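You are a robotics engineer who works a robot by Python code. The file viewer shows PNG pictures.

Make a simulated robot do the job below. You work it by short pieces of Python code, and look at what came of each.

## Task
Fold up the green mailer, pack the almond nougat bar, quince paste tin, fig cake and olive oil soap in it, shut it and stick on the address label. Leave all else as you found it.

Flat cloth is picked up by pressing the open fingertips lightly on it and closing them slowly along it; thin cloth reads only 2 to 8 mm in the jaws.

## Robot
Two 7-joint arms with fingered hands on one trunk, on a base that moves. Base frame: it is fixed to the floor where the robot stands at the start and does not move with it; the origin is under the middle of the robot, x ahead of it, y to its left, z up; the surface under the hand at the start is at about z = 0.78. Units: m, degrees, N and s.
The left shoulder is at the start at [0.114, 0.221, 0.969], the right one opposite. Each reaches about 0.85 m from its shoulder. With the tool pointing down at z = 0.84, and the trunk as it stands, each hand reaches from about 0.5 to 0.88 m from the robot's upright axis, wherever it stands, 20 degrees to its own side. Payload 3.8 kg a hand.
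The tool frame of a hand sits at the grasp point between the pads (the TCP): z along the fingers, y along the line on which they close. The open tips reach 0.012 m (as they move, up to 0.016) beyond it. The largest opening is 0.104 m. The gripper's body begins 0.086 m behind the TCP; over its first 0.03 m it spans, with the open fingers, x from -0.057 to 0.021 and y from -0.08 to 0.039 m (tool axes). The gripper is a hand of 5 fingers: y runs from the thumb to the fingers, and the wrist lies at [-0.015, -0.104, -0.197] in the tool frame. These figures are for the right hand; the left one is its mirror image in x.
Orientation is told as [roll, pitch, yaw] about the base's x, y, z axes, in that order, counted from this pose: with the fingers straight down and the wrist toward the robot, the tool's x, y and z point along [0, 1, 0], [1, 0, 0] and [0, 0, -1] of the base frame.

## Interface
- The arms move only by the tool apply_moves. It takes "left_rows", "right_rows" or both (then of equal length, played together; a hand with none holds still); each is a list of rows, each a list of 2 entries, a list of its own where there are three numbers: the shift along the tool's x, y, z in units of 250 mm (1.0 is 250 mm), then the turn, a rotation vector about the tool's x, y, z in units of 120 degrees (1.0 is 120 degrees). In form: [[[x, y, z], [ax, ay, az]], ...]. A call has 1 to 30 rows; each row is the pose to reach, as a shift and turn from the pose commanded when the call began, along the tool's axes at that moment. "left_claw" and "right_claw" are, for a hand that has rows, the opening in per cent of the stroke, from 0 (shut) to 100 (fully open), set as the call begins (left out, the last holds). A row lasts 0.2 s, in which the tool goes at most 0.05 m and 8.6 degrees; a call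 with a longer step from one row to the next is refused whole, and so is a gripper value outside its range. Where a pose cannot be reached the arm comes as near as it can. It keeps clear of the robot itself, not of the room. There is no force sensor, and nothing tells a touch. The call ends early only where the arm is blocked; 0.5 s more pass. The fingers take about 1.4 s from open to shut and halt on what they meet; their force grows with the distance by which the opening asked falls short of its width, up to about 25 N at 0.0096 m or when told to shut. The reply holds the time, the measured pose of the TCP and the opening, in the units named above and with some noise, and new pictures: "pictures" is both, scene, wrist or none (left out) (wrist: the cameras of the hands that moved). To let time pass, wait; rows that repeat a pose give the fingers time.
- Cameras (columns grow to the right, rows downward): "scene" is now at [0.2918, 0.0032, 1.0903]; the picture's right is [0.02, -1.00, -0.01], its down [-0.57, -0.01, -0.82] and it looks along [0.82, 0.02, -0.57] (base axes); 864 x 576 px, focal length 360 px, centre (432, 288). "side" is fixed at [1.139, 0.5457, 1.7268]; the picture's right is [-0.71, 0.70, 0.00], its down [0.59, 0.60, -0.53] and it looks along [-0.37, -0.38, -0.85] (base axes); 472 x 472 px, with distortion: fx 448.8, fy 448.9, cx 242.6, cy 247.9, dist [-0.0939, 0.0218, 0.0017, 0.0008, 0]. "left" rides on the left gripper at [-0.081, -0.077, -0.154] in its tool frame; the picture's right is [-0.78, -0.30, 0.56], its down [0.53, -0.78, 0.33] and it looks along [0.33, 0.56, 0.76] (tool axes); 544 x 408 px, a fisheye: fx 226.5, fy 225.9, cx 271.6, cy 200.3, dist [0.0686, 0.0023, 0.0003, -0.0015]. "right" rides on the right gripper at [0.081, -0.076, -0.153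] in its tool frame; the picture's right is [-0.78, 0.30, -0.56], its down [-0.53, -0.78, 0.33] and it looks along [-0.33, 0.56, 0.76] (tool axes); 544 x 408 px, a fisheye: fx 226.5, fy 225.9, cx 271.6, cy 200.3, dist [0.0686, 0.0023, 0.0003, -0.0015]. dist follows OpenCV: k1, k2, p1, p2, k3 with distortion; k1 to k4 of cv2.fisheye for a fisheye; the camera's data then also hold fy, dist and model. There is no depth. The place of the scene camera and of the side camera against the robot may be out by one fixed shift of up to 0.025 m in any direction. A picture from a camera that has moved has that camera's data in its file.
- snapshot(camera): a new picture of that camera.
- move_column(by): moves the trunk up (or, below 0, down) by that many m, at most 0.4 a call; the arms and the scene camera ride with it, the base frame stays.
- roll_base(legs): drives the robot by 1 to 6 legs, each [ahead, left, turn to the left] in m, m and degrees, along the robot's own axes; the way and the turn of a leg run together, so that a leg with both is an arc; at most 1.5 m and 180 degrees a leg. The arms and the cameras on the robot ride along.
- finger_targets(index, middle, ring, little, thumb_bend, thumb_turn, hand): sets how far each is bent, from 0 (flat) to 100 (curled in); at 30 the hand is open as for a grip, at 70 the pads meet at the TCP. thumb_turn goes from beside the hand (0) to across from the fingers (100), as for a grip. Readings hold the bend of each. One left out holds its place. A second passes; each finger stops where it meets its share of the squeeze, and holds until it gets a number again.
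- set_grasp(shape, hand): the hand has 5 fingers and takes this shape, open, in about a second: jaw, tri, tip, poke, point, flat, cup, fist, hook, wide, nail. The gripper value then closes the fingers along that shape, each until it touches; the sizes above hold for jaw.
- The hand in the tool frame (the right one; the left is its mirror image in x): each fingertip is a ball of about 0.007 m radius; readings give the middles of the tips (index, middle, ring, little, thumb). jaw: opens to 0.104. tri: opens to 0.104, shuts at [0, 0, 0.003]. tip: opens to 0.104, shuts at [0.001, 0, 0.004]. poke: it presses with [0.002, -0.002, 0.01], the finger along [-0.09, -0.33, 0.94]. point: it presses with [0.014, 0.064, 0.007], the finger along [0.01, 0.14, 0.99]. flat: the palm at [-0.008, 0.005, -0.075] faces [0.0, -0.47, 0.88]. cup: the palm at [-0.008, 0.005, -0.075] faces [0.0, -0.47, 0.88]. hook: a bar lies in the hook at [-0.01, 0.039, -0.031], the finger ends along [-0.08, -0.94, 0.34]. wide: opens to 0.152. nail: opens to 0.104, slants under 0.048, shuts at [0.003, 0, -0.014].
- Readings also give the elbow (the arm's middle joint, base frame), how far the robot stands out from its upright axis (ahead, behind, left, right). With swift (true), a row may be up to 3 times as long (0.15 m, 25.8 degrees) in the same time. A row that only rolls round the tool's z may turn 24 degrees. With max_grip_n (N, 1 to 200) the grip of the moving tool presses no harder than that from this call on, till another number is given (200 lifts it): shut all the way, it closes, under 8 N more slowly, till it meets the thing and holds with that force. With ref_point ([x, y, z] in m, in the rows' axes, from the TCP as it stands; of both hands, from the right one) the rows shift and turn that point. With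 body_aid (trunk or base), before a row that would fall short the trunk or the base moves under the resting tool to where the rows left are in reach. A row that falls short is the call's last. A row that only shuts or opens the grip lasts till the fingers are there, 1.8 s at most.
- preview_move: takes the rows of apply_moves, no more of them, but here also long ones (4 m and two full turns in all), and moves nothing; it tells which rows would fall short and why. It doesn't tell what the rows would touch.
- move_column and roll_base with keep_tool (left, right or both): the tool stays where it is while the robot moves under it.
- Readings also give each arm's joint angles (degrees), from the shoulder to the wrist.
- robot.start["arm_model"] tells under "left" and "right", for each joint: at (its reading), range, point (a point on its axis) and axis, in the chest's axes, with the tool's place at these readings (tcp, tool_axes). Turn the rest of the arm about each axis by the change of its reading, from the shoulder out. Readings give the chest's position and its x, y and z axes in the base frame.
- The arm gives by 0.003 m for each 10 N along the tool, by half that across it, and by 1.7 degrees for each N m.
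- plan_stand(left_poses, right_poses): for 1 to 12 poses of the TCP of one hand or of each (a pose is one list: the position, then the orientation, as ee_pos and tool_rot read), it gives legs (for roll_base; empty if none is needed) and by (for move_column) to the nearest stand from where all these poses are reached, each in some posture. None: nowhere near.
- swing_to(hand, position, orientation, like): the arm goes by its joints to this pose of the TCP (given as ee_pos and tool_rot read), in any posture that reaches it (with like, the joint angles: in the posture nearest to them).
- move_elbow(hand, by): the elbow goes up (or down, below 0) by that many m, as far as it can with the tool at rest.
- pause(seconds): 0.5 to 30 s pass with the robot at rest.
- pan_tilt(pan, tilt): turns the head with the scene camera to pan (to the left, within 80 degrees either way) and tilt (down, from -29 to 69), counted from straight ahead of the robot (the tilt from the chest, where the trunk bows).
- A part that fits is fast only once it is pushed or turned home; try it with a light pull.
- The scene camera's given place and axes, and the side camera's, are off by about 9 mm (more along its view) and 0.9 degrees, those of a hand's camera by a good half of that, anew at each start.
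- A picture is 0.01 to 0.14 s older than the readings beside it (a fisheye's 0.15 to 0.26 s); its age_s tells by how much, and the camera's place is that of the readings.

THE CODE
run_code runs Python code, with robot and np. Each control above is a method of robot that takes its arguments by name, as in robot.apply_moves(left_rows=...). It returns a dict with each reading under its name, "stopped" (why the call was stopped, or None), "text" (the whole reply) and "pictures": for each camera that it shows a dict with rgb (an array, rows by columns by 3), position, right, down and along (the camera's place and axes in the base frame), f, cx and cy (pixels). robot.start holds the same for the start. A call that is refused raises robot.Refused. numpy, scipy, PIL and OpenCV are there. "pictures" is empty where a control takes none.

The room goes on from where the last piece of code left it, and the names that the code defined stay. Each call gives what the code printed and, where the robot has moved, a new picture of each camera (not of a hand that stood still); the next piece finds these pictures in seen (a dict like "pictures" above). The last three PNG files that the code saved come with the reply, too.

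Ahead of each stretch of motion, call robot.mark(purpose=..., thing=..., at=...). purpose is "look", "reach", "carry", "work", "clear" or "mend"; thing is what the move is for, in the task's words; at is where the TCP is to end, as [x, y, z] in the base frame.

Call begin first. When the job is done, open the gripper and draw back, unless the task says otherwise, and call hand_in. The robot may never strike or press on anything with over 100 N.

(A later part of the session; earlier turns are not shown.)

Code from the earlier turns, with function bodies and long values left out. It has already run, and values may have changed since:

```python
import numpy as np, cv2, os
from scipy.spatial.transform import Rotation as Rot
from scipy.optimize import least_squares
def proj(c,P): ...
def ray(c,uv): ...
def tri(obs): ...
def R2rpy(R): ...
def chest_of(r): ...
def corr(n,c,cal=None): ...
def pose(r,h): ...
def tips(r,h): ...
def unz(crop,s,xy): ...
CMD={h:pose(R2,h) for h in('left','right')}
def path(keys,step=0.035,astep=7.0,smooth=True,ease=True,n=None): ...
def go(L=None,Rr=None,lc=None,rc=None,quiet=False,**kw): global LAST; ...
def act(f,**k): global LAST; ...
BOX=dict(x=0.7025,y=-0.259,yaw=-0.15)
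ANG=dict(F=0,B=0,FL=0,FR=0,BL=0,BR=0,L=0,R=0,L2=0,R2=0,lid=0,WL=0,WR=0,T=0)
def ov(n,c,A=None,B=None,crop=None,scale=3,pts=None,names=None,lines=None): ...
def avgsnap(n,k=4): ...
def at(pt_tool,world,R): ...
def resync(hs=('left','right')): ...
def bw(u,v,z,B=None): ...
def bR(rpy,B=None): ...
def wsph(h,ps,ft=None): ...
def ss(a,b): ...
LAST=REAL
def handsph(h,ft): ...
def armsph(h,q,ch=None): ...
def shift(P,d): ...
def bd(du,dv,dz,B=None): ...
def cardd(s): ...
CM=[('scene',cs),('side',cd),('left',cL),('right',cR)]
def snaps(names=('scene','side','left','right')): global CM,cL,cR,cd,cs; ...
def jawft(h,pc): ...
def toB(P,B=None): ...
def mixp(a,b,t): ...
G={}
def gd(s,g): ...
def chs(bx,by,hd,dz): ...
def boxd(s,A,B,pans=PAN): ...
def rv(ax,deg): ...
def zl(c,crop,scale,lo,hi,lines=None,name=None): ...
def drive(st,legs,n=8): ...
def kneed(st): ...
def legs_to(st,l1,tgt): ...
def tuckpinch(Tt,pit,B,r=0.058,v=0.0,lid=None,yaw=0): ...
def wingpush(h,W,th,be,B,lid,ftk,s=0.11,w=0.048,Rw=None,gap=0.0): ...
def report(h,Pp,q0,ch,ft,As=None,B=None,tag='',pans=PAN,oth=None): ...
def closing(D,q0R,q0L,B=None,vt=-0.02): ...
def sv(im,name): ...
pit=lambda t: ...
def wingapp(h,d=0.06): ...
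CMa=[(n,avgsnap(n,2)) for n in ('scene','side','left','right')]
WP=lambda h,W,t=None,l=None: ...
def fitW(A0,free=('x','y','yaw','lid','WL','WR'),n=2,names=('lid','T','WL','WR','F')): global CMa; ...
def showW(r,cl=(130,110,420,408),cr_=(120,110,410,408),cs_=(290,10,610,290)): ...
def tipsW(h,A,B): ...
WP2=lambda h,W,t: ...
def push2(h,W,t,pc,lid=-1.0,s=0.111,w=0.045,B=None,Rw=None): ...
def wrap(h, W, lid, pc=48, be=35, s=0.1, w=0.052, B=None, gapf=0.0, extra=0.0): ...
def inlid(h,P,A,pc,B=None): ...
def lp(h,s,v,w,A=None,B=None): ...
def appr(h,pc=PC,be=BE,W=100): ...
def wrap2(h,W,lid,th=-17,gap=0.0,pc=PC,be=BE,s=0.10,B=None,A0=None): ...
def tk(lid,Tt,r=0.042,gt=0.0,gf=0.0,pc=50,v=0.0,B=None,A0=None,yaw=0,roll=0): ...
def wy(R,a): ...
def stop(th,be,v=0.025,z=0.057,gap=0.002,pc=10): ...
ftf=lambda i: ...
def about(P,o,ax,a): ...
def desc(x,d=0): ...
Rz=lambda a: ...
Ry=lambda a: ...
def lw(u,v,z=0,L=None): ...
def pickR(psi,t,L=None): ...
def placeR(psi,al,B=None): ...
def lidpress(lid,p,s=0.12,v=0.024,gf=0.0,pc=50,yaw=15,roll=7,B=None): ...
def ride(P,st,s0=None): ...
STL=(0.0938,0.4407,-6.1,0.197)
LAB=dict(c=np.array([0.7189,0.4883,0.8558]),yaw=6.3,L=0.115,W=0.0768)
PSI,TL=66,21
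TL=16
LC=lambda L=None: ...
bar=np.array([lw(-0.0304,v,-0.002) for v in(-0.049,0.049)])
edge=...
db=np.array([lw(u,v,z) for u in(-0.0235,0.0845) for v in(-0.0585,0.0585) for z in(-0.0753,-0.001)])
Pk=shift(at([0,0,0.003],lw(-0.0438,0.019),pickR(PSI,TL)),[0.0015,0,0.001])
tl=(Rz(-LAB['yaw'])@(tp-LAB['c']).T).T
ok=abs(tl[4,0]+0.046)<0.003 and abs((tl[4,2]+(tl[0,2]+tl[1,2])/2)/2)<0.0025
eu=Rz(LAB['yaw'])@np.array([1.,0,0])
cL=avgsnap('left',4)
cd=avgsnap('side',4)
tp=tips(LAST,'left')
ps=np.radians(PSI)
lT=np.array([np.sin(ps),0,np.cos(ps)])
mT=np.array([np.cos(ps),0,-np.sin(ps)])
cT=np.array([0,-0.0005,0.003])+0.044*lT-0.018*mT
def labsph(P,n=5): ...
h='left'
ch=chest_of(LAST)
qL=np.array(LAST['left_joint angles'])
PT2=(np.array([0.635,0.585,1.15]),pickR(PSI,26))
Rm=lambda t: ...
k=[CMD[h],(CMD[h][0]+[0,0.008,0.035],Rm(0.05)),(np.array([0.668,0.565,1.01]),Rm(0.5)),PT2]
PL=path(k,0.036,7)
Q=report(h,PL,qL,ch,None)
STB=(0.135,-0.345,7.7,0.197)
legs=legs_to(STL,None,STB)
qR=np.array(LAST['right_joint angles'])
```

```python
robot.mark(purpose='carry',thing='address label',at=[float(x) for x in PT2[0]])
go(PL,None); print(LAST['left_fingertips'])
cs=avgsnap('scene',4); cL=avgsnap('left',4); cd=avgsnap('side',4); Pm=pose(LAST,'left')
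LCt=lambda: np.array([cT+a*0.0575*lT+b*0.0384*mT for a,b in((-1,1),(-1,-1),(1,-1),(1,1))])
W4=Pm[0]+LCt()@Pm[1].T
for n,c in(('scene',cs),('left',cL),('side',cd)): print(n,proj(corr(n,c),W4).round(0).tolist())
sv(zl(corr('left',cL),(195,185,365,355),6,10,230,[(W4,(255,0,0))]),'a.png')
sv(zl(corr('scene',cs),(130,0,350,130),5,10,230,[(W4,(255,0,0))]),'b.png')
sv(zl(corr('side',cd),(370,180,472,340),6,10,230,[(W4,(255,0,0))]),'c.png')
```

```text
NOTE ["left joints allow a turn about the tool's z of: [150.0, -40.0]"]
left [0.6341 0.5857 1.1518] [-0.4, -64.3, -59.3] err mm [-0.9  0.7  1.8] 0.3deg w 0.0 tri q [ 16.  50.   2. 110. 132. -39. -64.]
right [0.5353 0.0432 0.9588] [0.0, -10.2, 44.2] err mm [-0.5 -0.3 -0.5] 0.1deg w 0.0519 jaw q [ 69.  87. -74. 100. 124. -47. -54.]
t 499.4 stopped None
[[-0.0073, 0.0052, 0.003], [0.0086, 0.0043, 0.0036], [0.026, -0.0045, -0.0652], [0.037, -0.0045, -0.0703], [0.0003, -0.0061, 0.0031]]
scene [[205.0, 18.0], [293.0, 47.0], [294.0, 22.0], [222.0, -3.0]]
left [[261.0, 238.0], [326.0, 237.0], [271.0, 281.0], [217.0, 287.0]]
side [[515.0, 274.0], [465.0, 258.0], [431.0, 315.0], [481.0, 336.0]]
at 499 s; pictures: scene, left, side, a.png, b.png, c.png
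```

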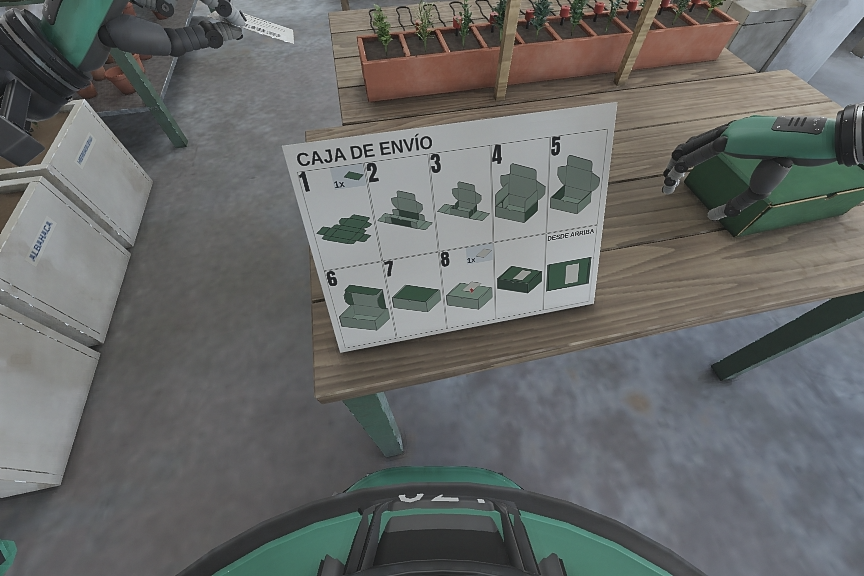

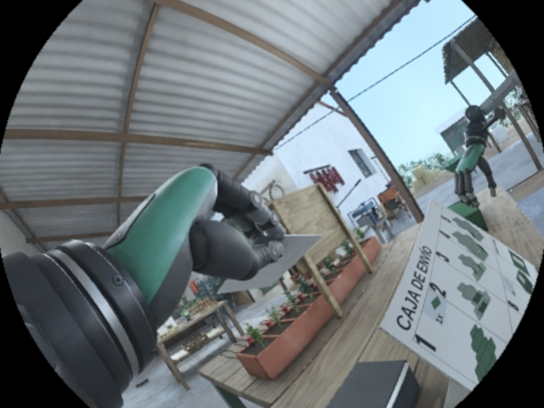

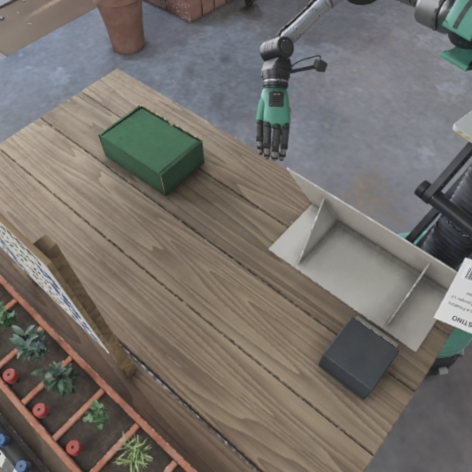

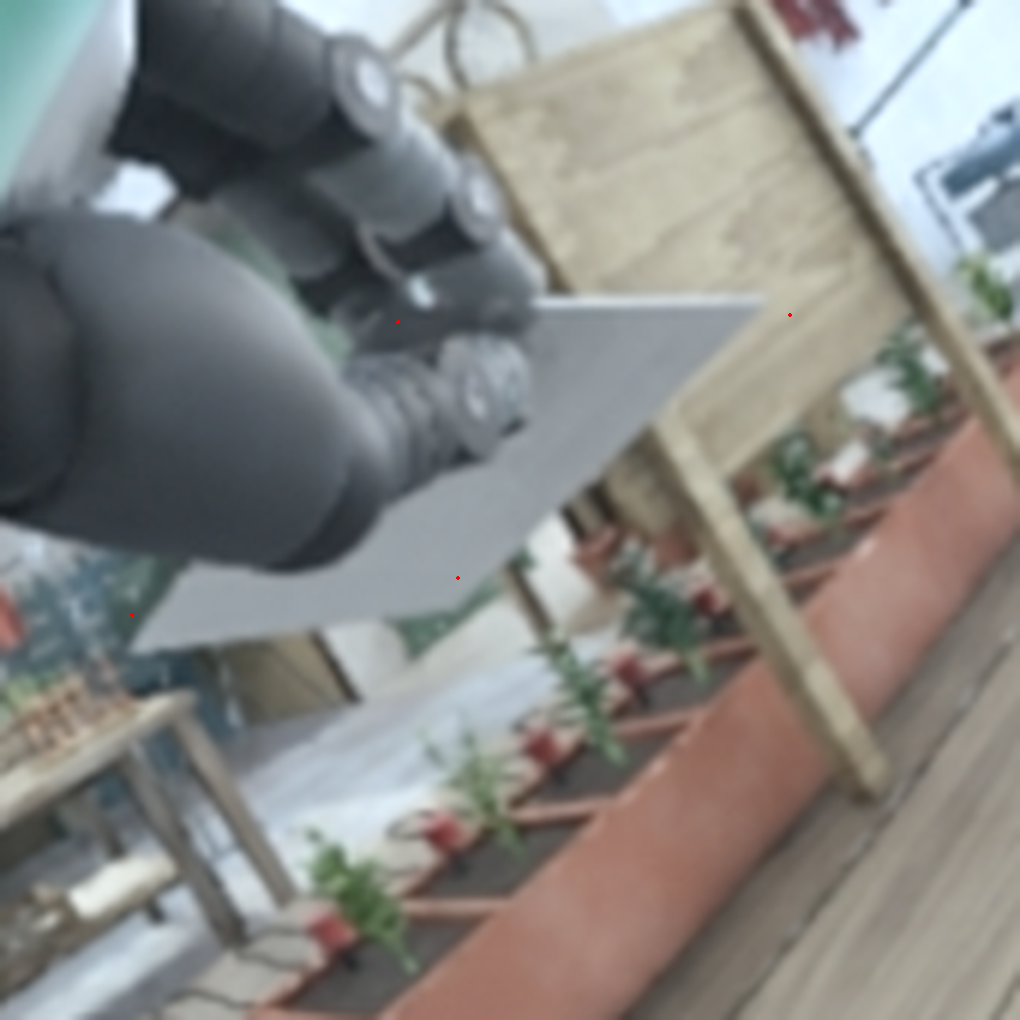

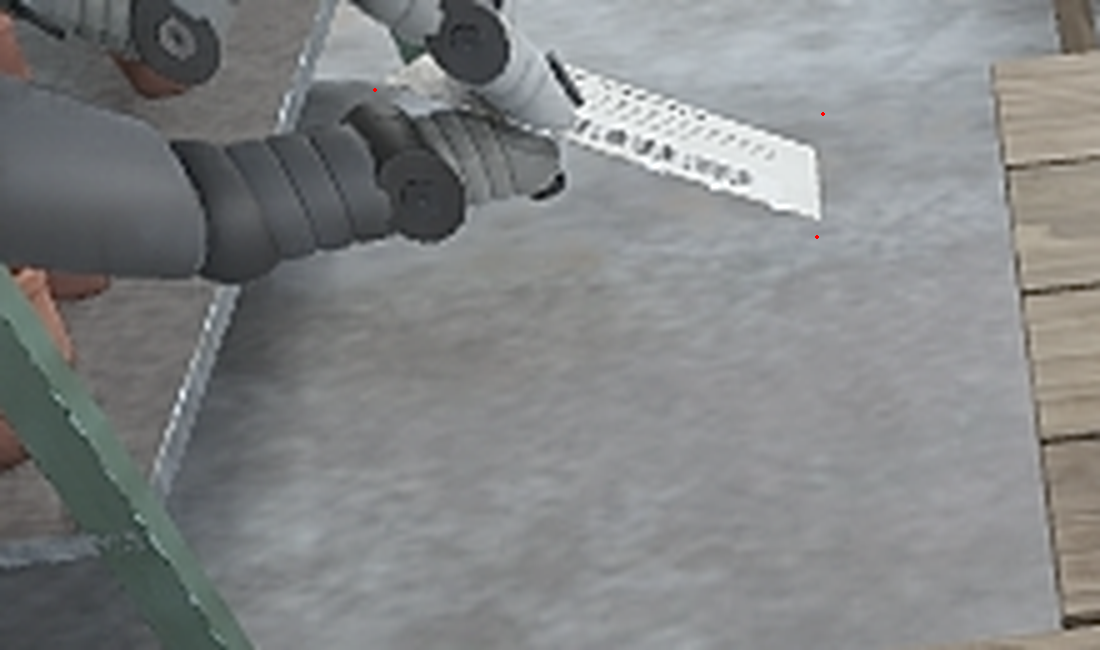

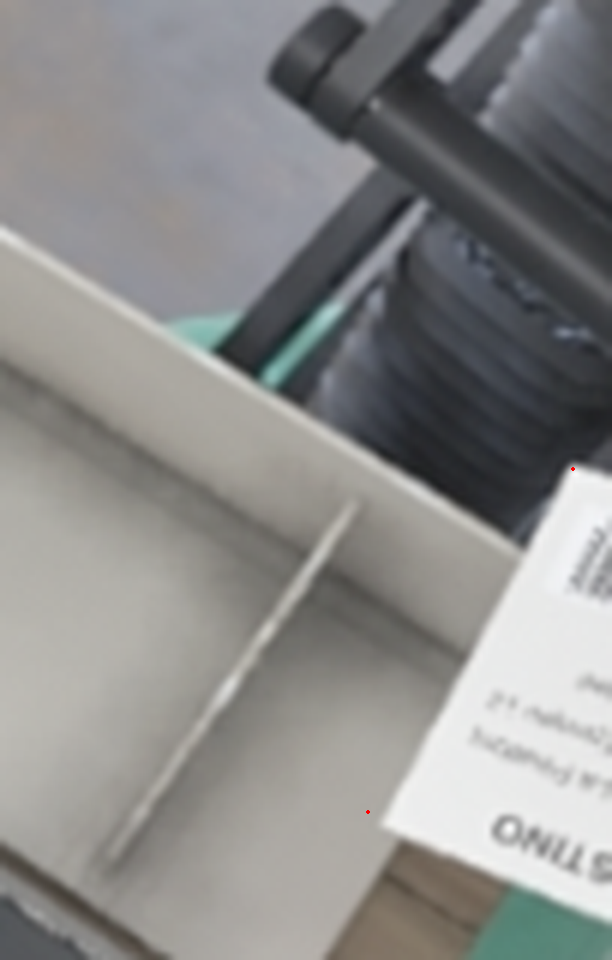

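```python
def labfit(obs,Pm,x0=None):
    # obs: list of (cam,corner index,uv); returns label frame in tool axes
    R0_=np.c_[lT,mT,np.cross(lT,mT)]
    loc=np.array([[a*0.0575,b*0.0384,0] for a,b in((-1,1),(-1,-1),(1,-1),(1,1))])
    def fr(x): return cT+x[:3],R0_@Rot.from_rotvec(x[3:]).as_matrix()
    def f(x):
        c,R=fr(x); W=Pm[0]+(c+loc@R.T)@Pm[1].T
        return np.concatenate([np.ravel(proj(cc,W[i]))-uv for cc,i,uv in obs]+[x[:3]*150,x[3:]*2])
    s=least_squares(f,np.zeros(6)); print('res',s.fun[:-6].round(1),'dx',(s.x[:3]*1000).round(1),'rot',np.degrees(s.x[3:]).round(1)); return fr(s.x)
CL,CS,CD=corr('left',cL),corr('scene',cs),corr('side',cd)
a_,b_,c_=(195,185,365,355),(130,0,350,130),(370,180,472,340)
obs=[(CL,1,unz(a_,6,(772,297))),(CL,3,unz(a_,6,(126,655))),(CL,2,unz(a_,6,(452,606))),(CS,1,unz(b_,5,(822,219))),(CS,2,unz(b_,5,(815,147))),(CD,1,unz(c_,6,(568,462))),(CD,2,unz(c_,6,(382,828)))]
LT=labfit(obs,Pm); print(LT)
print(((np.array(LAST['left_fingertips'])-LT[0])@LT[1]).round(4))
```

```text
res [ 1.   0.4  0.8 -0.2  0.8  0.6 -0.4 -0.8 -1.1 -0.8  0.2  0.3 -0.6  0.4] dx [ 0.4 -2.3 -1. ] rot [-0.8  5.4  1.4]
(array([ 0.0332, -0.0028,  0.0364]), array([[ 0.9186,  0.3844,  0.0919],
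       [-0.094 , -0.0134,  0.9955],
       [ 0.3839, -0.9231,  0.0238]]))
[[-0.0508  0.0151  0.0034]
 [-0.0359  0.0207  0.004 ]
 [-0.0455  0.091  -0.0048]
 [-0.0373  0.0999 -0.0039]
 [-0.0427  0.0181 -0.0071]]
at 499 s; pictures: none, as the robot has not moved
```

```python
def ontool(c,uv,Pm,x=0.0):
    d=np.ravel(ray(c,uv)); o=c['position']; n=Pm[1][:,0]; t=(x+(Pm[0]-o)@n)/(d@n); return (o+t*d-Pm[0])@Pm[1]
for xy in((545,200),(425,241),(330,250),(240,282),(100,275),(0,268)): print(xy,ontool(CS,unz(b_,5,xy),Pm).round(4))
s=handsph('left',LAST['left_fingertips']); print(s[(s[:,1]<-0.003)].round(3))
sv(zl(cs,(0,0,320,200),3.4,5,200),'a.png')
```

```text
(545, 200) [-0.     -0.0137  0.0096]
(425, 241) [-0.     -0.0253 -0.0124]
(330, 250) [-0.     -0.03   -0.0289]
(240, 282) [ 0.     -0.0384 -0.0443]
(100, 275) [ 0.     -0.0412 -0.0662]
(0, 268) [ 0.     -0.0428 -0.0809]
[[ 0.026 -0.004 -0.059  0.007  2.   ]
 [ 0.026 -0.004 -0.065  0.007  2.   ]
 [ 0.036 -0.003 -0.065  0.007  3.   ]
 [ 0.037 -0.004 -0.07   0.007  3.   ]
 [-0.004 -0.022 -0.088  0.016  4.   ]
 [-0.003 -0.02  -0.075  0.015  4.   ]
 [-0.003 -0.018 -0.062  0.015  4.   ]
 [-0.002 -0.015 -0.05   0.014  4.   ]
 [-0.002 -0.015 -0.05   0.011  4.   ]
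 [-0.002 -0.014 -0.042  0.011  4.   ]
 [-0.001 -0.013 -0.035  0.01   4.   ]
 [-0.001 -0.011 -0.027  0.01   4.   ]
 [-0.001 -0.01  -0.02   0.009  4.   ]
 [-0.    -0.009 -0.012  0.009  4.   ]
 [-0.    -0.007 -0.004  0.008  4.   ]
 [ 0.    -0.006  0.003  0.008  4.   ]
 [-0.006 -0.05  -0.118  0.016  5.   ]
 [-0.006 -0.038 -0.112  0.016  5.   ]
 [-0.006 -0.025 -0.106  0.015  5.   ]
 [-0.006 -0.013 -0.1    0.015  5.   ]
 [ 0.007 -0.05  -0.118  0.016  5.   ]
 [ 0.008 -0.038 -0.112  0.016  5.   ]
 [ 0.008 -0.025 -0.106  0.015  5.   ]
 [ 0.008 -0.013 -0.1    0.015  5.   ]
 [ 0.02  -0.05  -0.118  0.016  5.   ]
 [ 0.021 -0.038 -0.112  0.016  5.   ]
 [ 0.022 -0.025 -0.106  0.015  5.   ]
 [ 0.023 -0.013 -0.1    0.015  5.   ]
 [ 0.034 -0.05  -0.118  0.016  5.   ]
 [ 0.036 -0.038 -0.112  0.016  5.   ]
 [ 0.037 -0.025 -0.106  0.015  5.   ]
 [ 0.039 -0.013 -0.1    0.015  5.   ]
 [ 0.015 -0.066 -0.14   0.035  6.   ]
 [ 0.015 -0.074 -0.153  0.035  6.   ]
 [ 0.015 -0.082 -0.165  0.035  6.   ]
 [ 0.015 -0.104 -0.197  0.04   6.   ]
 [-0.    -0.08  -0.165  0.01   7.   ]
 [-0.015 -0.081 -0.166  0.01   7.   ]
 [-0.03  -0.082 -0.166  0.01   7.   ]
 [-0.045 -0.083 -0.167  0.01   7.   ]
 [-0.06  -0.084 -0.167  0.01   7.   ]
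 [-0.075 -0.085 -0.168  0.01   7.   ]
 [-0.088 -0.084 -0.166  0.021  7.   ]]
at 499 s; pictures: a.png
```

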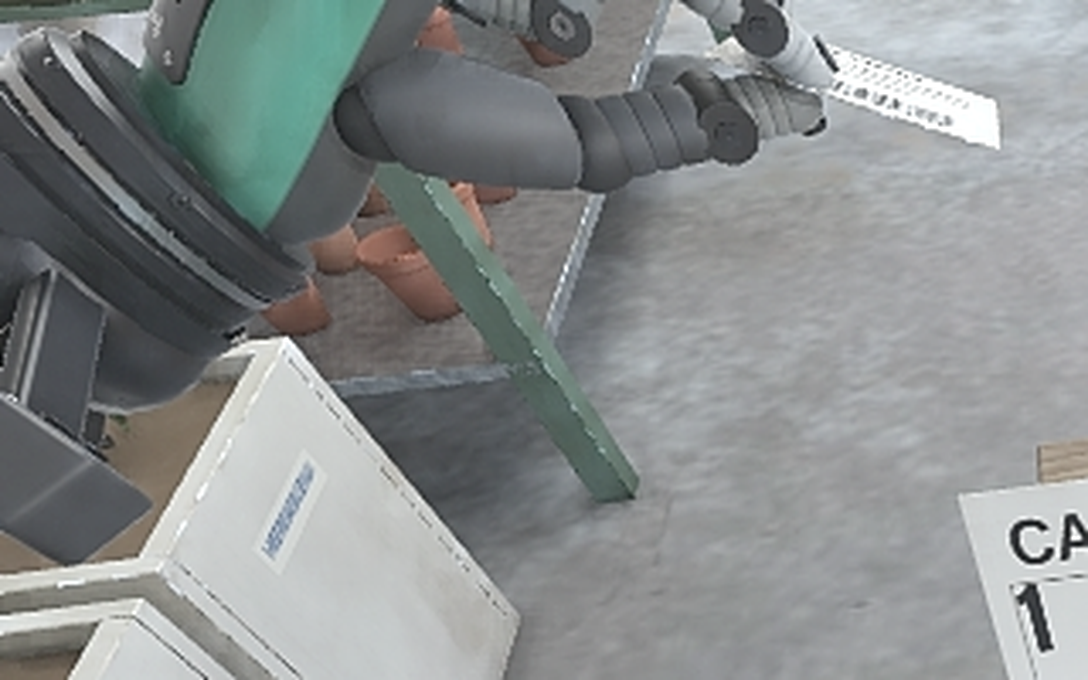

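```python
Rx=lambda a:rv(np.array([1.,0,0]),a)
TU=np.array([[0,-0.0137,0.0096],[0,-0.0253,-0.0124],[0,-0.030,-0.029],[0,-0.0384,-0.0443],[0,-0.0412,-0.066],[0,-0.043,-0.081]]+[ontool(CS,unz((0,0,320,200),3.4,xy),Pm,0.01) for xy in((335,240),(310,280),(240,345))]); print(TU[-3:].round(3))
ZL=0.0838;UL=0.003
def place(be,hgt=0.0,B=None,L=None,slope=-1.3):
    B=B or BOX; L=L or LT; Rl=Rz(B['yaw'])@Ry(slope)@Rx(be); R=Rl@L[1].T
    return at(L[0]+L[1]@np.array([0,-0.0384,0]),bw(UL,-0.0384,ZL+0.0006+hgt,B),R)
for be in(26,29,32):
    P=place(be); print(be,R2rpy(P[1]).round(),toB(P[0]).round(3),(toB(P[0]+TU@P[1].T)-[0,0,0.0855]).round(3)[[0,1,3,4,6,7,8]].tolist())
qL=np.array(LAST['left_joint angles']); qR=np.array(LAST['right_joint angles'])
for STB in((0.14,-0.335,7,0.197),(0.15,-0.37,7,0.197)):
    P=place(29); Ps=ride(CMD['left'],STB,STL); k=[Ps,(P[0]+bd(-0.005,0.025,0.09),mixp(Ps,P,0.85)[1]),P]
    Q=report('left',path(k,0.04,7),qL,chs(*STB),None,pans=['F','L','lid'])
    Ps=ride(CMD['right'],STB,STL); Pr=at([0.002,-0.002,0.01],bw(0.012,-0.032,0.088),bR([8,-15,40])); k=[Ps,(Pr[0]+bd(0,-0.04,0.04),mixp(Ps,Pr,0.85)[1]),Pr]
    Q=report('right',path(k,0.04,7),qR,chs(*STB),jawft('right',0),pans=['F','R']); print(ss(wsph('left',P),wsph('right',Pr,jawft('right',0))))
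```

```text
[[ 0.01  -0.065 -0.104]
 [ 0.01  -0.076 -0.111]
 [ 0.01  -0.095 -0.129]]
26 [ 36. -62. -97.] [-0.042  0.015  0.108] [[-0.037, 0.013, 0.007], [-0.044, 0.037, 0.005], [-0.055, 0.07, 0.005], [-0.064, 0.089, 0.011], [-0.067, 0.135, 0.007], [-0.068, 0.146, 0.0], [-0.073, 0.169, -0.01]]
29 [ 35. -60. -95.] [-0.042  0.014  0.111] [[-0.037, 0.013, 0.01], [-0.044, 0.037, 0.009], [-0.055, 0.069, 0.011], [-0.064, 0.088, 0.018], [-0.067, 0.134, 0.016], [-0.069, 0.145, 0.01], [-0.073, 0.169, 0.001]]
32 [ 33. -57. -94.] [-0.042  0.012  0.114] [[-0.037, 0.012, 0.012], [-0.044, 0.036, 0.013], [-0.056, 0.068, 0.017], [-0.064, 0.087, 0.024], [-0.067, 0.133, 0.025], [-0.069, 0.145, 0.019], [-0.073, 0.169, 0.012]]
           l n10 err 0.000 jm  33(j4) q6min 38 dq  7 box 0.015 lid card 0.14 [  21   16  -22   77  125  -59 -117] [ 0.24 -0.03  0.93]
           r n10 err 0.000 jm  44(j4) q6min 26 dq  7 box 0.052 R card 0.47 [ 72  45 -86  92  75 -26   7] [ 0.43 -0.71  1.11]
(np.float64(0.04897127770266196), 'mid', 'idx')
           l n10 err 0.000 jm  34(j4) q6min 39 dq  7 box 0.015 lid card 0.14 [  19   19  -19   78  126  -63 -116] [ 0.24 -0.05  0.94]
           r n11 err 0.000 jm  42(j4) q6min 28 dq  8 box 0.052 R card 0.47 [ 71  41 -85  92  66 -28  17] [ 0.45 -0.73  1.11]
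(np.float64(0.04897127770266196), 'mid', 'idx')
at 499 s; pictures: none, as the robot has not moved
```

```python
STB=(0.14,-0.33,7,0.197); legs=legs_to(STL,None,STB); print(legs)
robot.mark(purpose='carry',thing='address label',at=[float(x) for x in ride(CMD['left'],STB,STL)[0]])
act(robot.roll_base,legs=legs); print([l for l in LAST['text'].split('\n') if l.startswith(('robot','left_fing','time'))],LAST['stopped']); resync()
r=fitW(ANG,free=('x','y','yaw'),names=('F','L','R','B'))
cs,cd,cL,cR=[c for n,c in CMa]; Pm=pose(LAST,'left')
def labW(Pm,L=None): L=L or LT; return Pm[0]+(L[0]+np.array([[a*0.0575,b*0.0384,0] for a,b in((-1,1),(-1,-1),(1,-1),(1,1))])@L[1].T)@Pm[1].T
W4=labW(Pm)
for n,c in CMa: print(n,proj(corr(n,c),W4).round(0).tolist())
sv(zl(corr('left',cL),(195,185,365,355),6,10,230,[(W4,(255,0,0))]),'a.png')
sv(ov('scene',cs,r[0],r[1],crop=(350,160,550,300),scale=5,names=['F','L','R','B','lid']),'b.png')
sv(zl(corr('side',cd),(90,10,290,210),5,10,230,[(W4,(255,0,0))]),'c.png')
```

```text
[[0.0402, -0.7727, 13.1]]
['time_s: 504.1', 'left_fingertips: [[-0.0073, 0.0052, 0.003], [0.0076, 0.0042, 0.0044], [0.026, -0.0045, -0.0652], [0.037, -0.0045, -0.0703], [0.0003, -0.0061, 0.0031]]', 'robot x, y, heading: [0.1445, -0.312, 7.5]'] None
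left cmd [ 0.6358 -0.0488  1.1514] [  0.34 -63.93 -46.71] fit 0.0012 n 35 meas [0.6357, -0.0474, 1.1517] [0.1, -64.0, -46.6]
right cmd [ 0.6644 -0.5981  0.9593] [  0.01 -10.24  57.36] fit 0.0016 n 35 meas [0.665, -0.5979, 0.9609] [-0.2, -10.2, 57.3]
{'x': 0.6901, 'y': -0.293, 'yaw': 7.5787} n 531 med 0.37
scene [[205.0, 15.0], [294.0, 44.0], [292.0, 29.0], [220.0, 5.0]]
side [[227.0, 76.0], [199.0, 79.0], [177.0, 122.0], [206.0, 121.0]]
left [[258.0, 235.0], [322.0, 234.0], [269.0, 286.0], [215.0, 293.0]]
right [[244.0, -78.0], [250.0, -58.0], [275.0, -24.0], [268.0, -44.0]]
scene crop (350, 160, 550, 300) scale 5
at 504 s; pictures: scene, right, left, side, a.png, b.png, c.png
```

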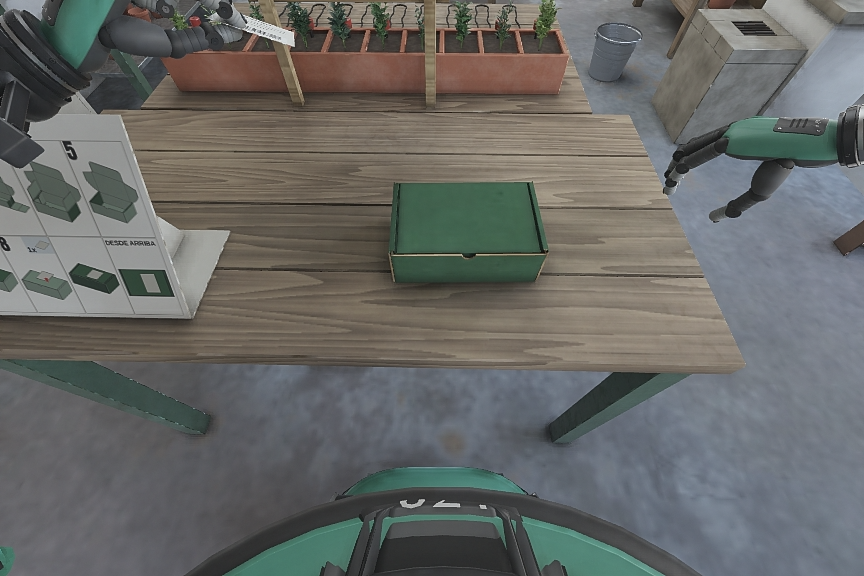

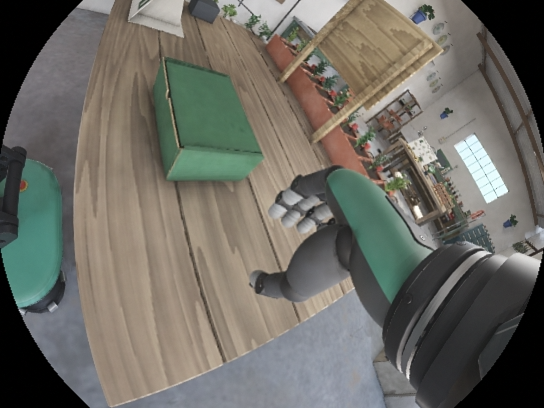

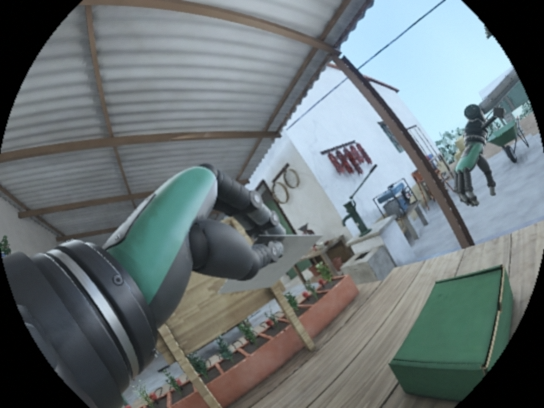

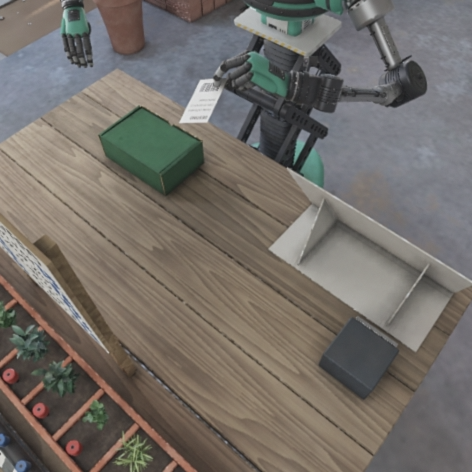

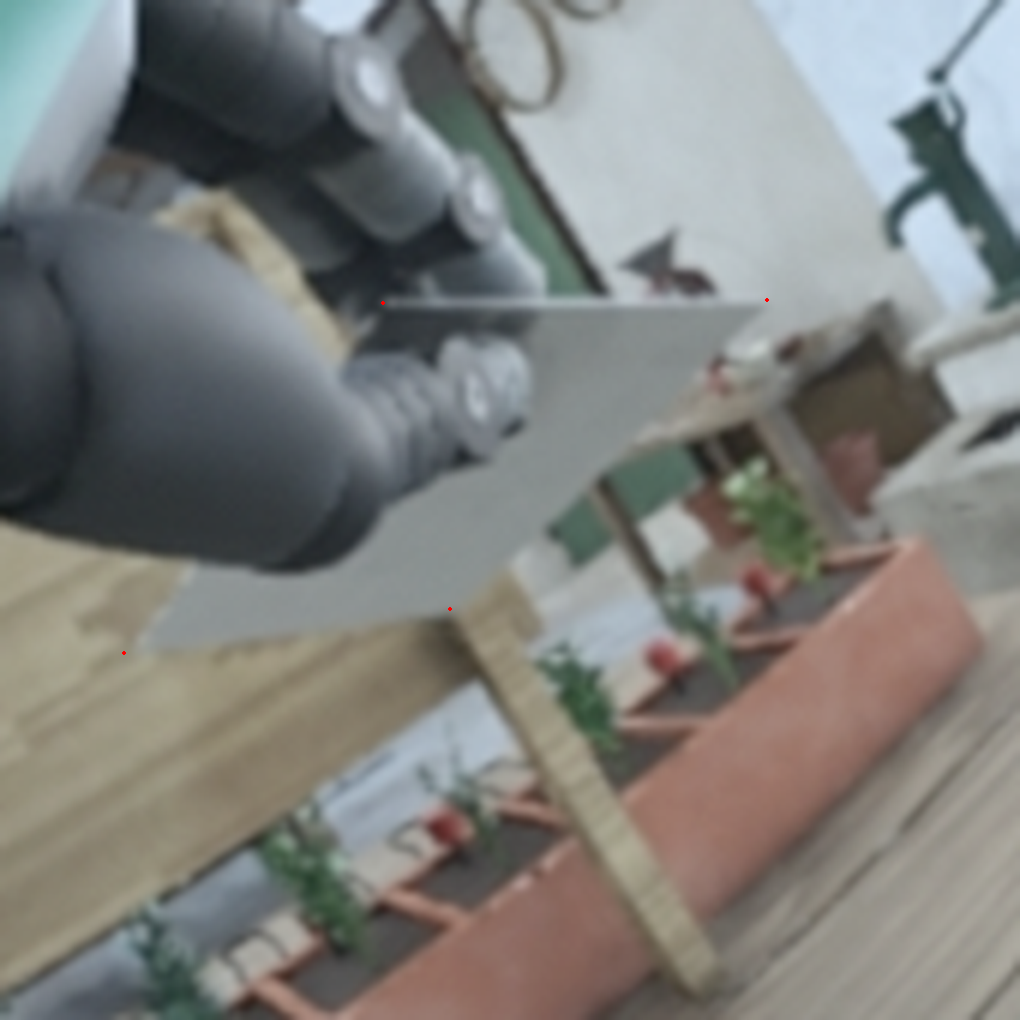

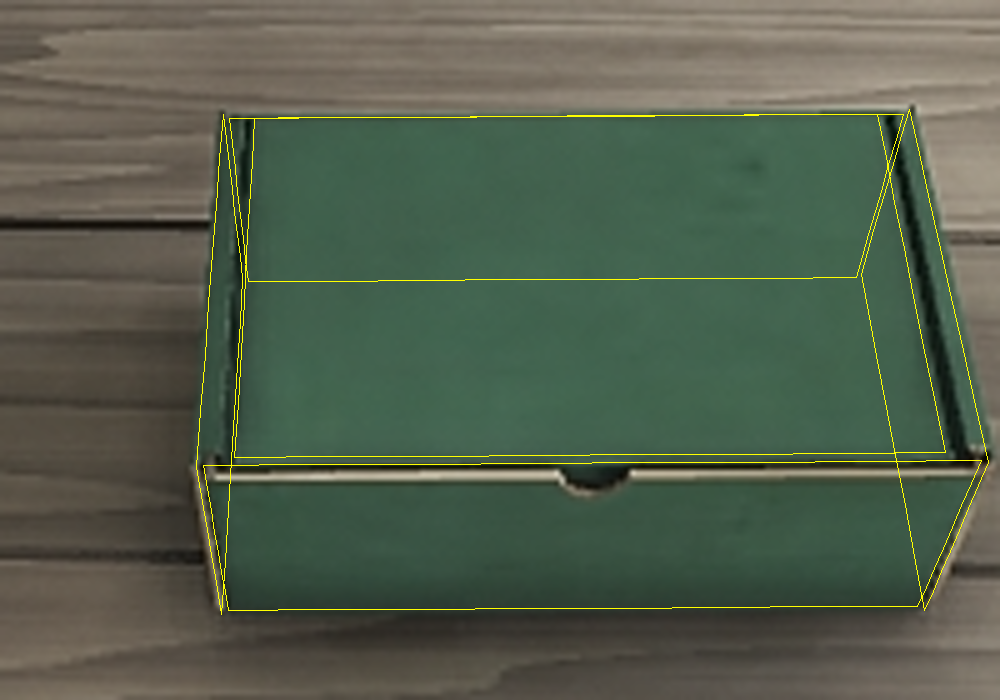

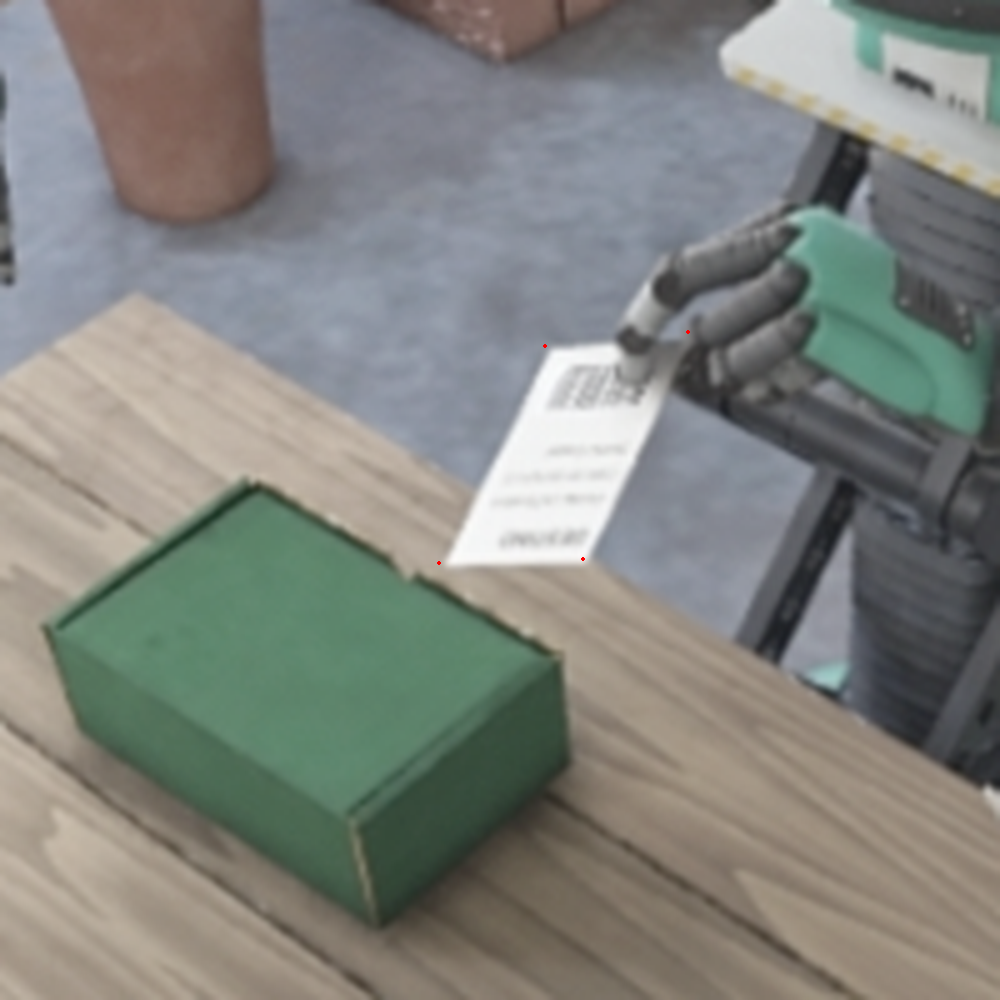

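```python
BOX.update(r[1]); ROB=(0.1445,-0.312); STB=(0.1445,-0.312,7.5,0.197)
ch=chest_of(LAST); qL=np.array(LAST['left_joint angles']); qR=np.array(LAST['right_joint angles'])
P=place(29,0.009); k=[CMD['left'],(P[0]+bd(-0.005,0.025,0.09),mixp(CMD['left'],P,0.85)[1]),P]
PL=path(k,0.036,7); report('left',PL,qL,ch,None,pans=['F','L','lid'])
RP=bR([10,-15,40]); TIP=np.array([0.002,-0.002,0.003])
Pr=at(TIP,bw(0.010,-0.045,0.125),RP); k=[CMD['right'],(Pr[0]+bd(0,-0.06,0.025),mixp(CMD['right'],Pr,0.8)[1]),Pr]
PR=path(k,0.036,7,n=len(PL)); report('right',PR,qR,ch,jawft('right',0),pans=['F','R','lid'])
print(min(ss(np.vstack([wsph('left',a),labsph(a)]),wsph('right',b,jawft('right',0)))[0] for a,b in zip(PL,PR)))
robot.mark(purpose='carry',thing='address label',at=[float(x) for x in PL[-1][0]])
act(robot.set_grasp,shape='poke',hand='right'); print(LAST['right_fingertips'])
go(PL,PR); print(LAST['right_fingertips'],LAST['left_fingertips'])
snaps(); Pm=pose(LAST,'left'); W4=labW(Pm); print(toB(W4).round(4)); tgt=np.array([bw(UL+a*0.0575,b*0.0384,ZL) for a,b in((-1,1),(-1,-1),(1,-1),(1,1))])
for n,c in CM: print(n,proj(corr(n,c),W4).round(0).tolist())
sv(zl(corr('left',cL),(195,185,365,355),6,10,230,[(W4,(255,0,0)),(tgt,(0,0,255))]),'a.png')
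sv(zl(corr('scene',cs),(380,160,560,290),6,10,230,[(W4,(255,0,0)),(tgt,(0,0,255))]),'b.png')
sv(zl(corr('right',cR),(150,140,350,340),5,10,230,[(W4,(255,0,0)),(tgt,(0,0,255))]),'c.png')
```

```text
l n12 err 0.000 jm  31(j4) q6min 35 dq  6 box 0.024 L card 0.13 [  21   15  -24   80  123  -56 -116] [ 0.24 -0.01  0.93]
           r n12 err 0.000 jm  42(j5) q6min 28 dq  5 box 0.032 lid card 0.48 [ 74  53 -84  96  86 -28  -1] [ 0.42 -0.72  1.13]
0.015727868099895882
[[0.0015, 0.0066, 0.005], [-0.0091, -0.0035, -0.0441], [-0.0252, -0.0064, -0.0502], [-0.0382, -0.0075, -0.0563], [0.0099, 0.0002, -0.038]]
NOTE ["left joints allow a turn about the tool's z of: [120.0, -110.0]", "right joints allow a turn about the tool's z of: [0.0, 0.0]"]
left [ 0.6464 -0.2861  0.9028] [34.6, -59.6, -95.1] err mm [ 0.1 -1.3  0.8] 0.3deg w 0.0 tri q [  20.   15.  -24.   81.  123.  -56. -115.]
right [ 0.7083 -0.3373  0.9119] [10.2, -14.8, 47.8] err mm [-0.4 -0.3  1.9] 0.4deg w 0.0 poke q [ 73.  53. -83.  97.  86. -29.  -1.]
t 508.6 stopped None
[[0.002, 0.0001, 0.0034], [-0.0083, -0.004, -0.0471], [-0.0253, -0.0077, -0.0548], [-0.0379, -0.0074, -0.0618], [0.0056, -0.0043, -0.0405]] [[-0.0073, 0.0052, 0.003], [0.0083, 0.0026, 0.0036], [0.026, -0.0045, -0.0652], [0.037, -0.0045, -0.0703], [0.0003, -0.0061, 0.0031]]
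[[-0.0555  0.0274  0.1301]
 [-0.0542 -0.0398  0.0929]
 [ 0.0607 -0.0391  0.0956]
 [ 0.0595  0.0281  0.1327]]
scene [[451.0, 219.0], [493.0, 235.0], [486.0, 183.0], [448.0, 166.0]]
side [[168.0, 118.0], [152.0, 119.0], [122.0, 141.0], [137.0, 141.0]]
left [[260.0, 234.0], [323.0, 234.0], [270.0, 285.0], [216.0, 292.0]]
right [[164.0, 194.0], [190.0, 282.0], [282.0, 240.0], [265.0, 175.0]]
at 509 s; pictures: scene, right, left, side, a.png, b.png, c.png
```

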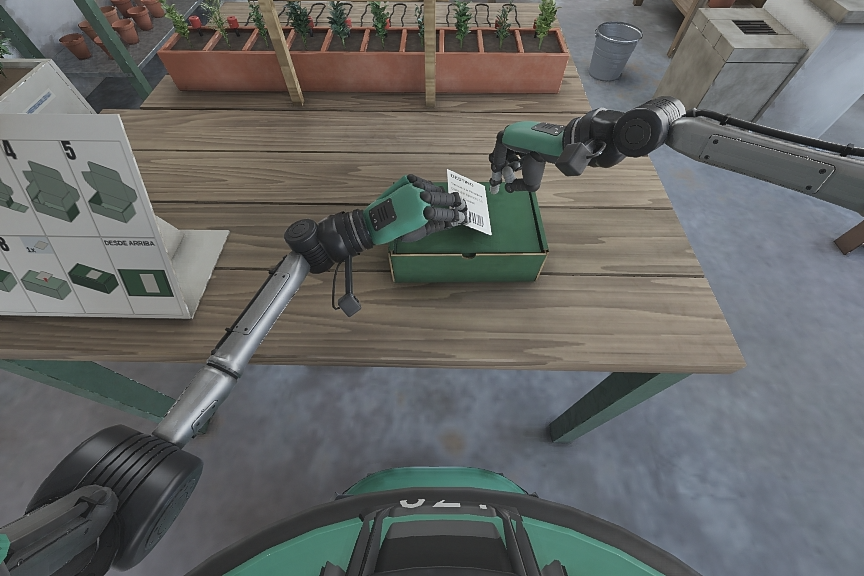

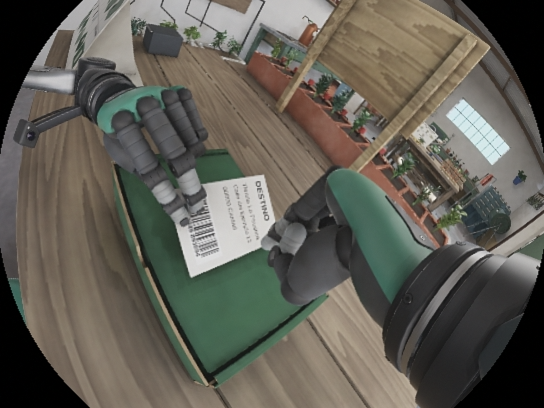

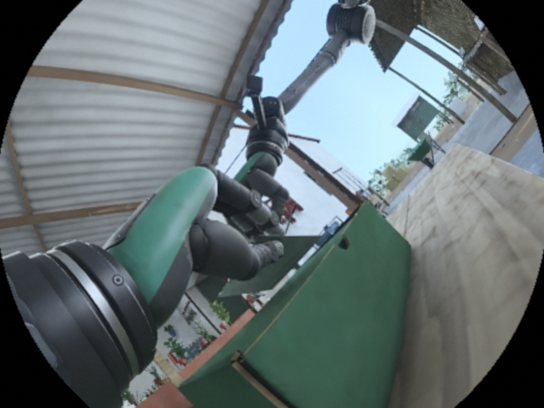

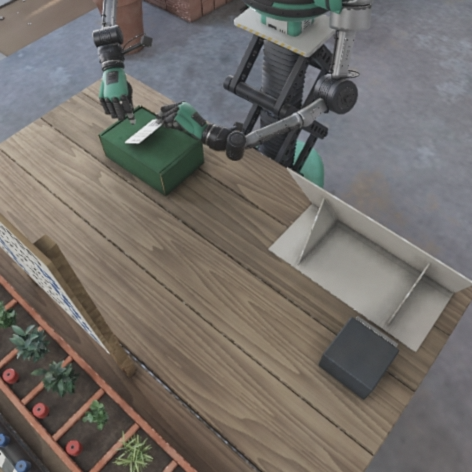

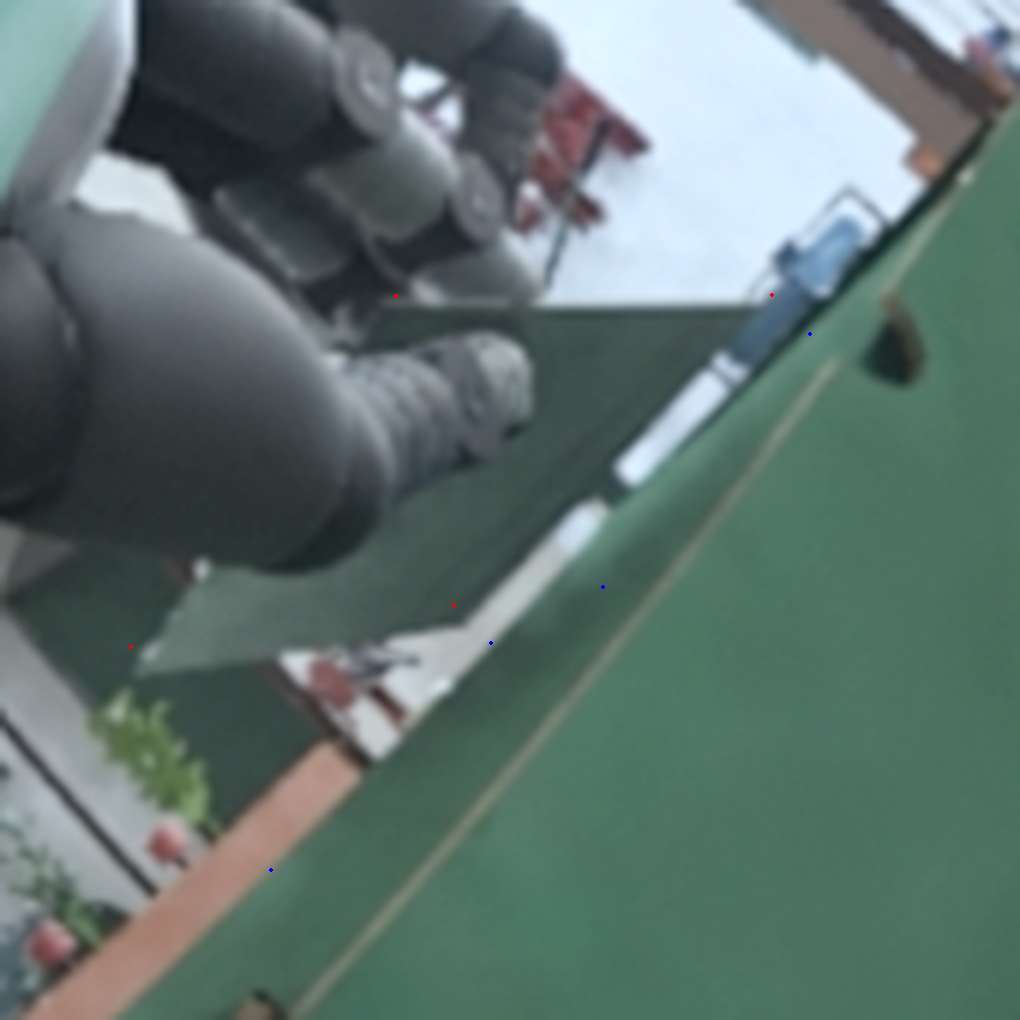

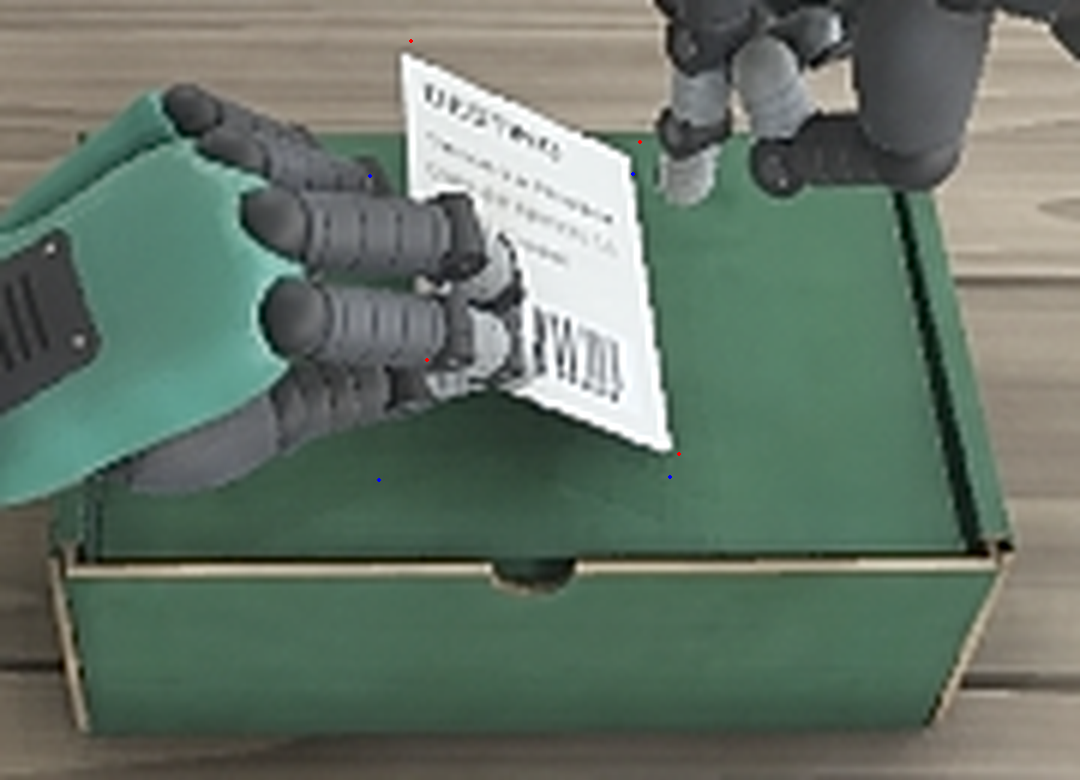

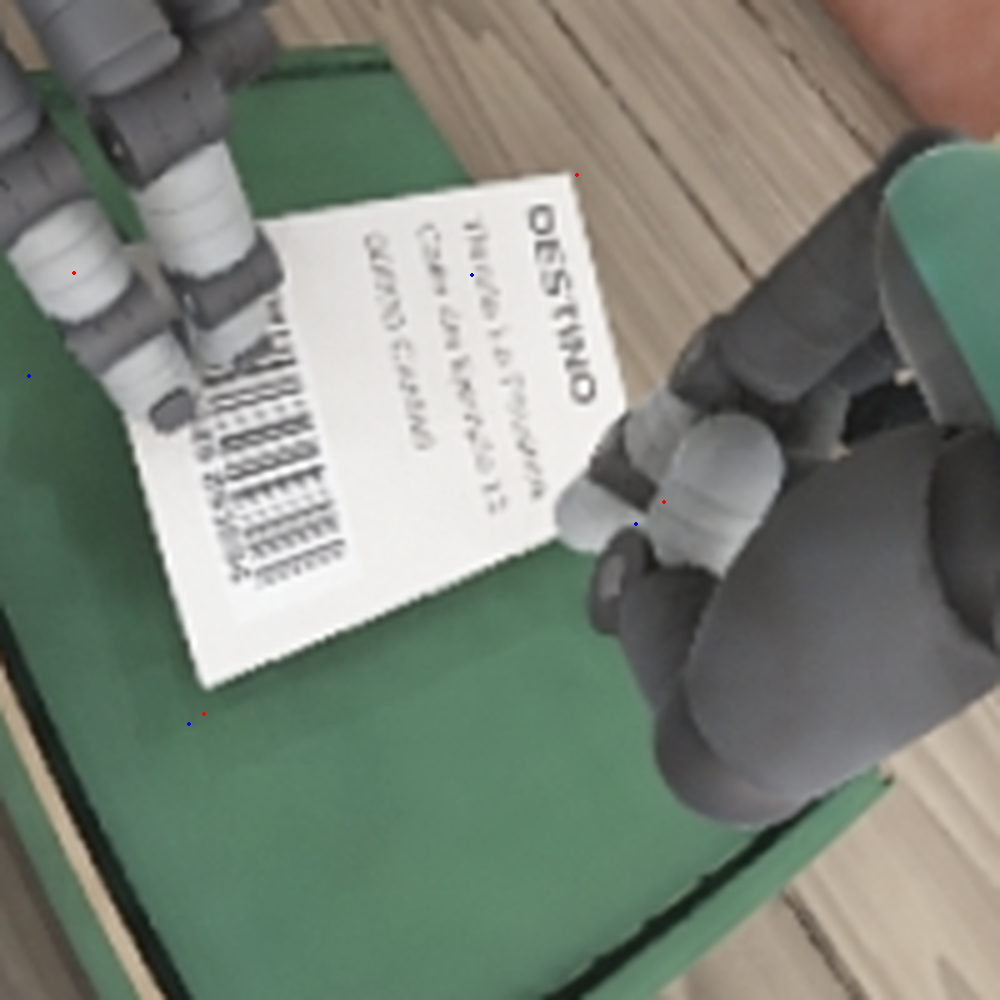

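```python
CL,CS,CR=corr('left',cL),corr('scene',cs),corr('right',cR)
a_,b_,c_=(195,185,365,355),(380,160,560,290),(150,140,350,340)
obs=[(CL,1,unz(a_,6,(765,303))),(CL,3,unz(a_,6,(130,677))),(CL,2,unz(a_,6,(466,626))),(CS,3,unz(b_,6,(402,52))),(CS,2,unz(b_,6,(629,157))),(CS,1,unz(b_,6,(672,451))),(CR,3,unz(c_,5,(572,173))),(CR,1,unz(c_,5,(205,692)))]
LT2=labfit(obs,Pm); print(toB(labW(Pm,LT2)).round(4)); print(((np.array(LAST['left_fingertips'])-LT2[0])@LT2[1]).round(4)[[0,1,4]])
for c,i,uv in obs: pass
for i in (1,2,3): print(i,toB(tri([(c,uv) for c,j,uv in obs if j==i])[0]).round(4))
print(toB(tips(LAST,'right')).round(4)[0], toB(Pm[0]+TU@Pm[1].T).round(3)[[0,1,3,6,7,8]])
```

```text
res [-0.7 -0.1  0.5 -0.3 -0.8  0.5 -0.2 -0.8 -0.3 -0.6 -0.6 -0.2 -0.3  1.1 -0.7  0.9] dx [ 2.2 -5.4 -1.6] rot [-0.2  7.8  0.1]
[[-0.0529  0.0297  0.1313]
 [-0.0533 -0.0371  0.0934]
 [ 0.0617 -0.0362  0.0905]
 [ 0.0621  0.0306  0.1285]]
[[-0.0531  0.0127  0.0039]
 [-0.0383  0.0185  0.0034]
 [-0.0446  0.0157 -0.0063]]
1 [-0.0531 -0.0374  0.0931]
2 [ 0.0603 -0.0366  0.0903]
3 [0.0618 0.0309 0.1285]
[ 0.0112 -0.0438  0.127 ] [[-0.037  0.012  0.105]
 [-0.045  0.035  0.104]
 [-0.056  0.068  0.106]
 [-0.068  0.133  0.112]
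 [-0.069  0.144  0.105]
 [-0.074  0.168  0.096]]
at 509 s; pictures: none, as the robot has not moved
```

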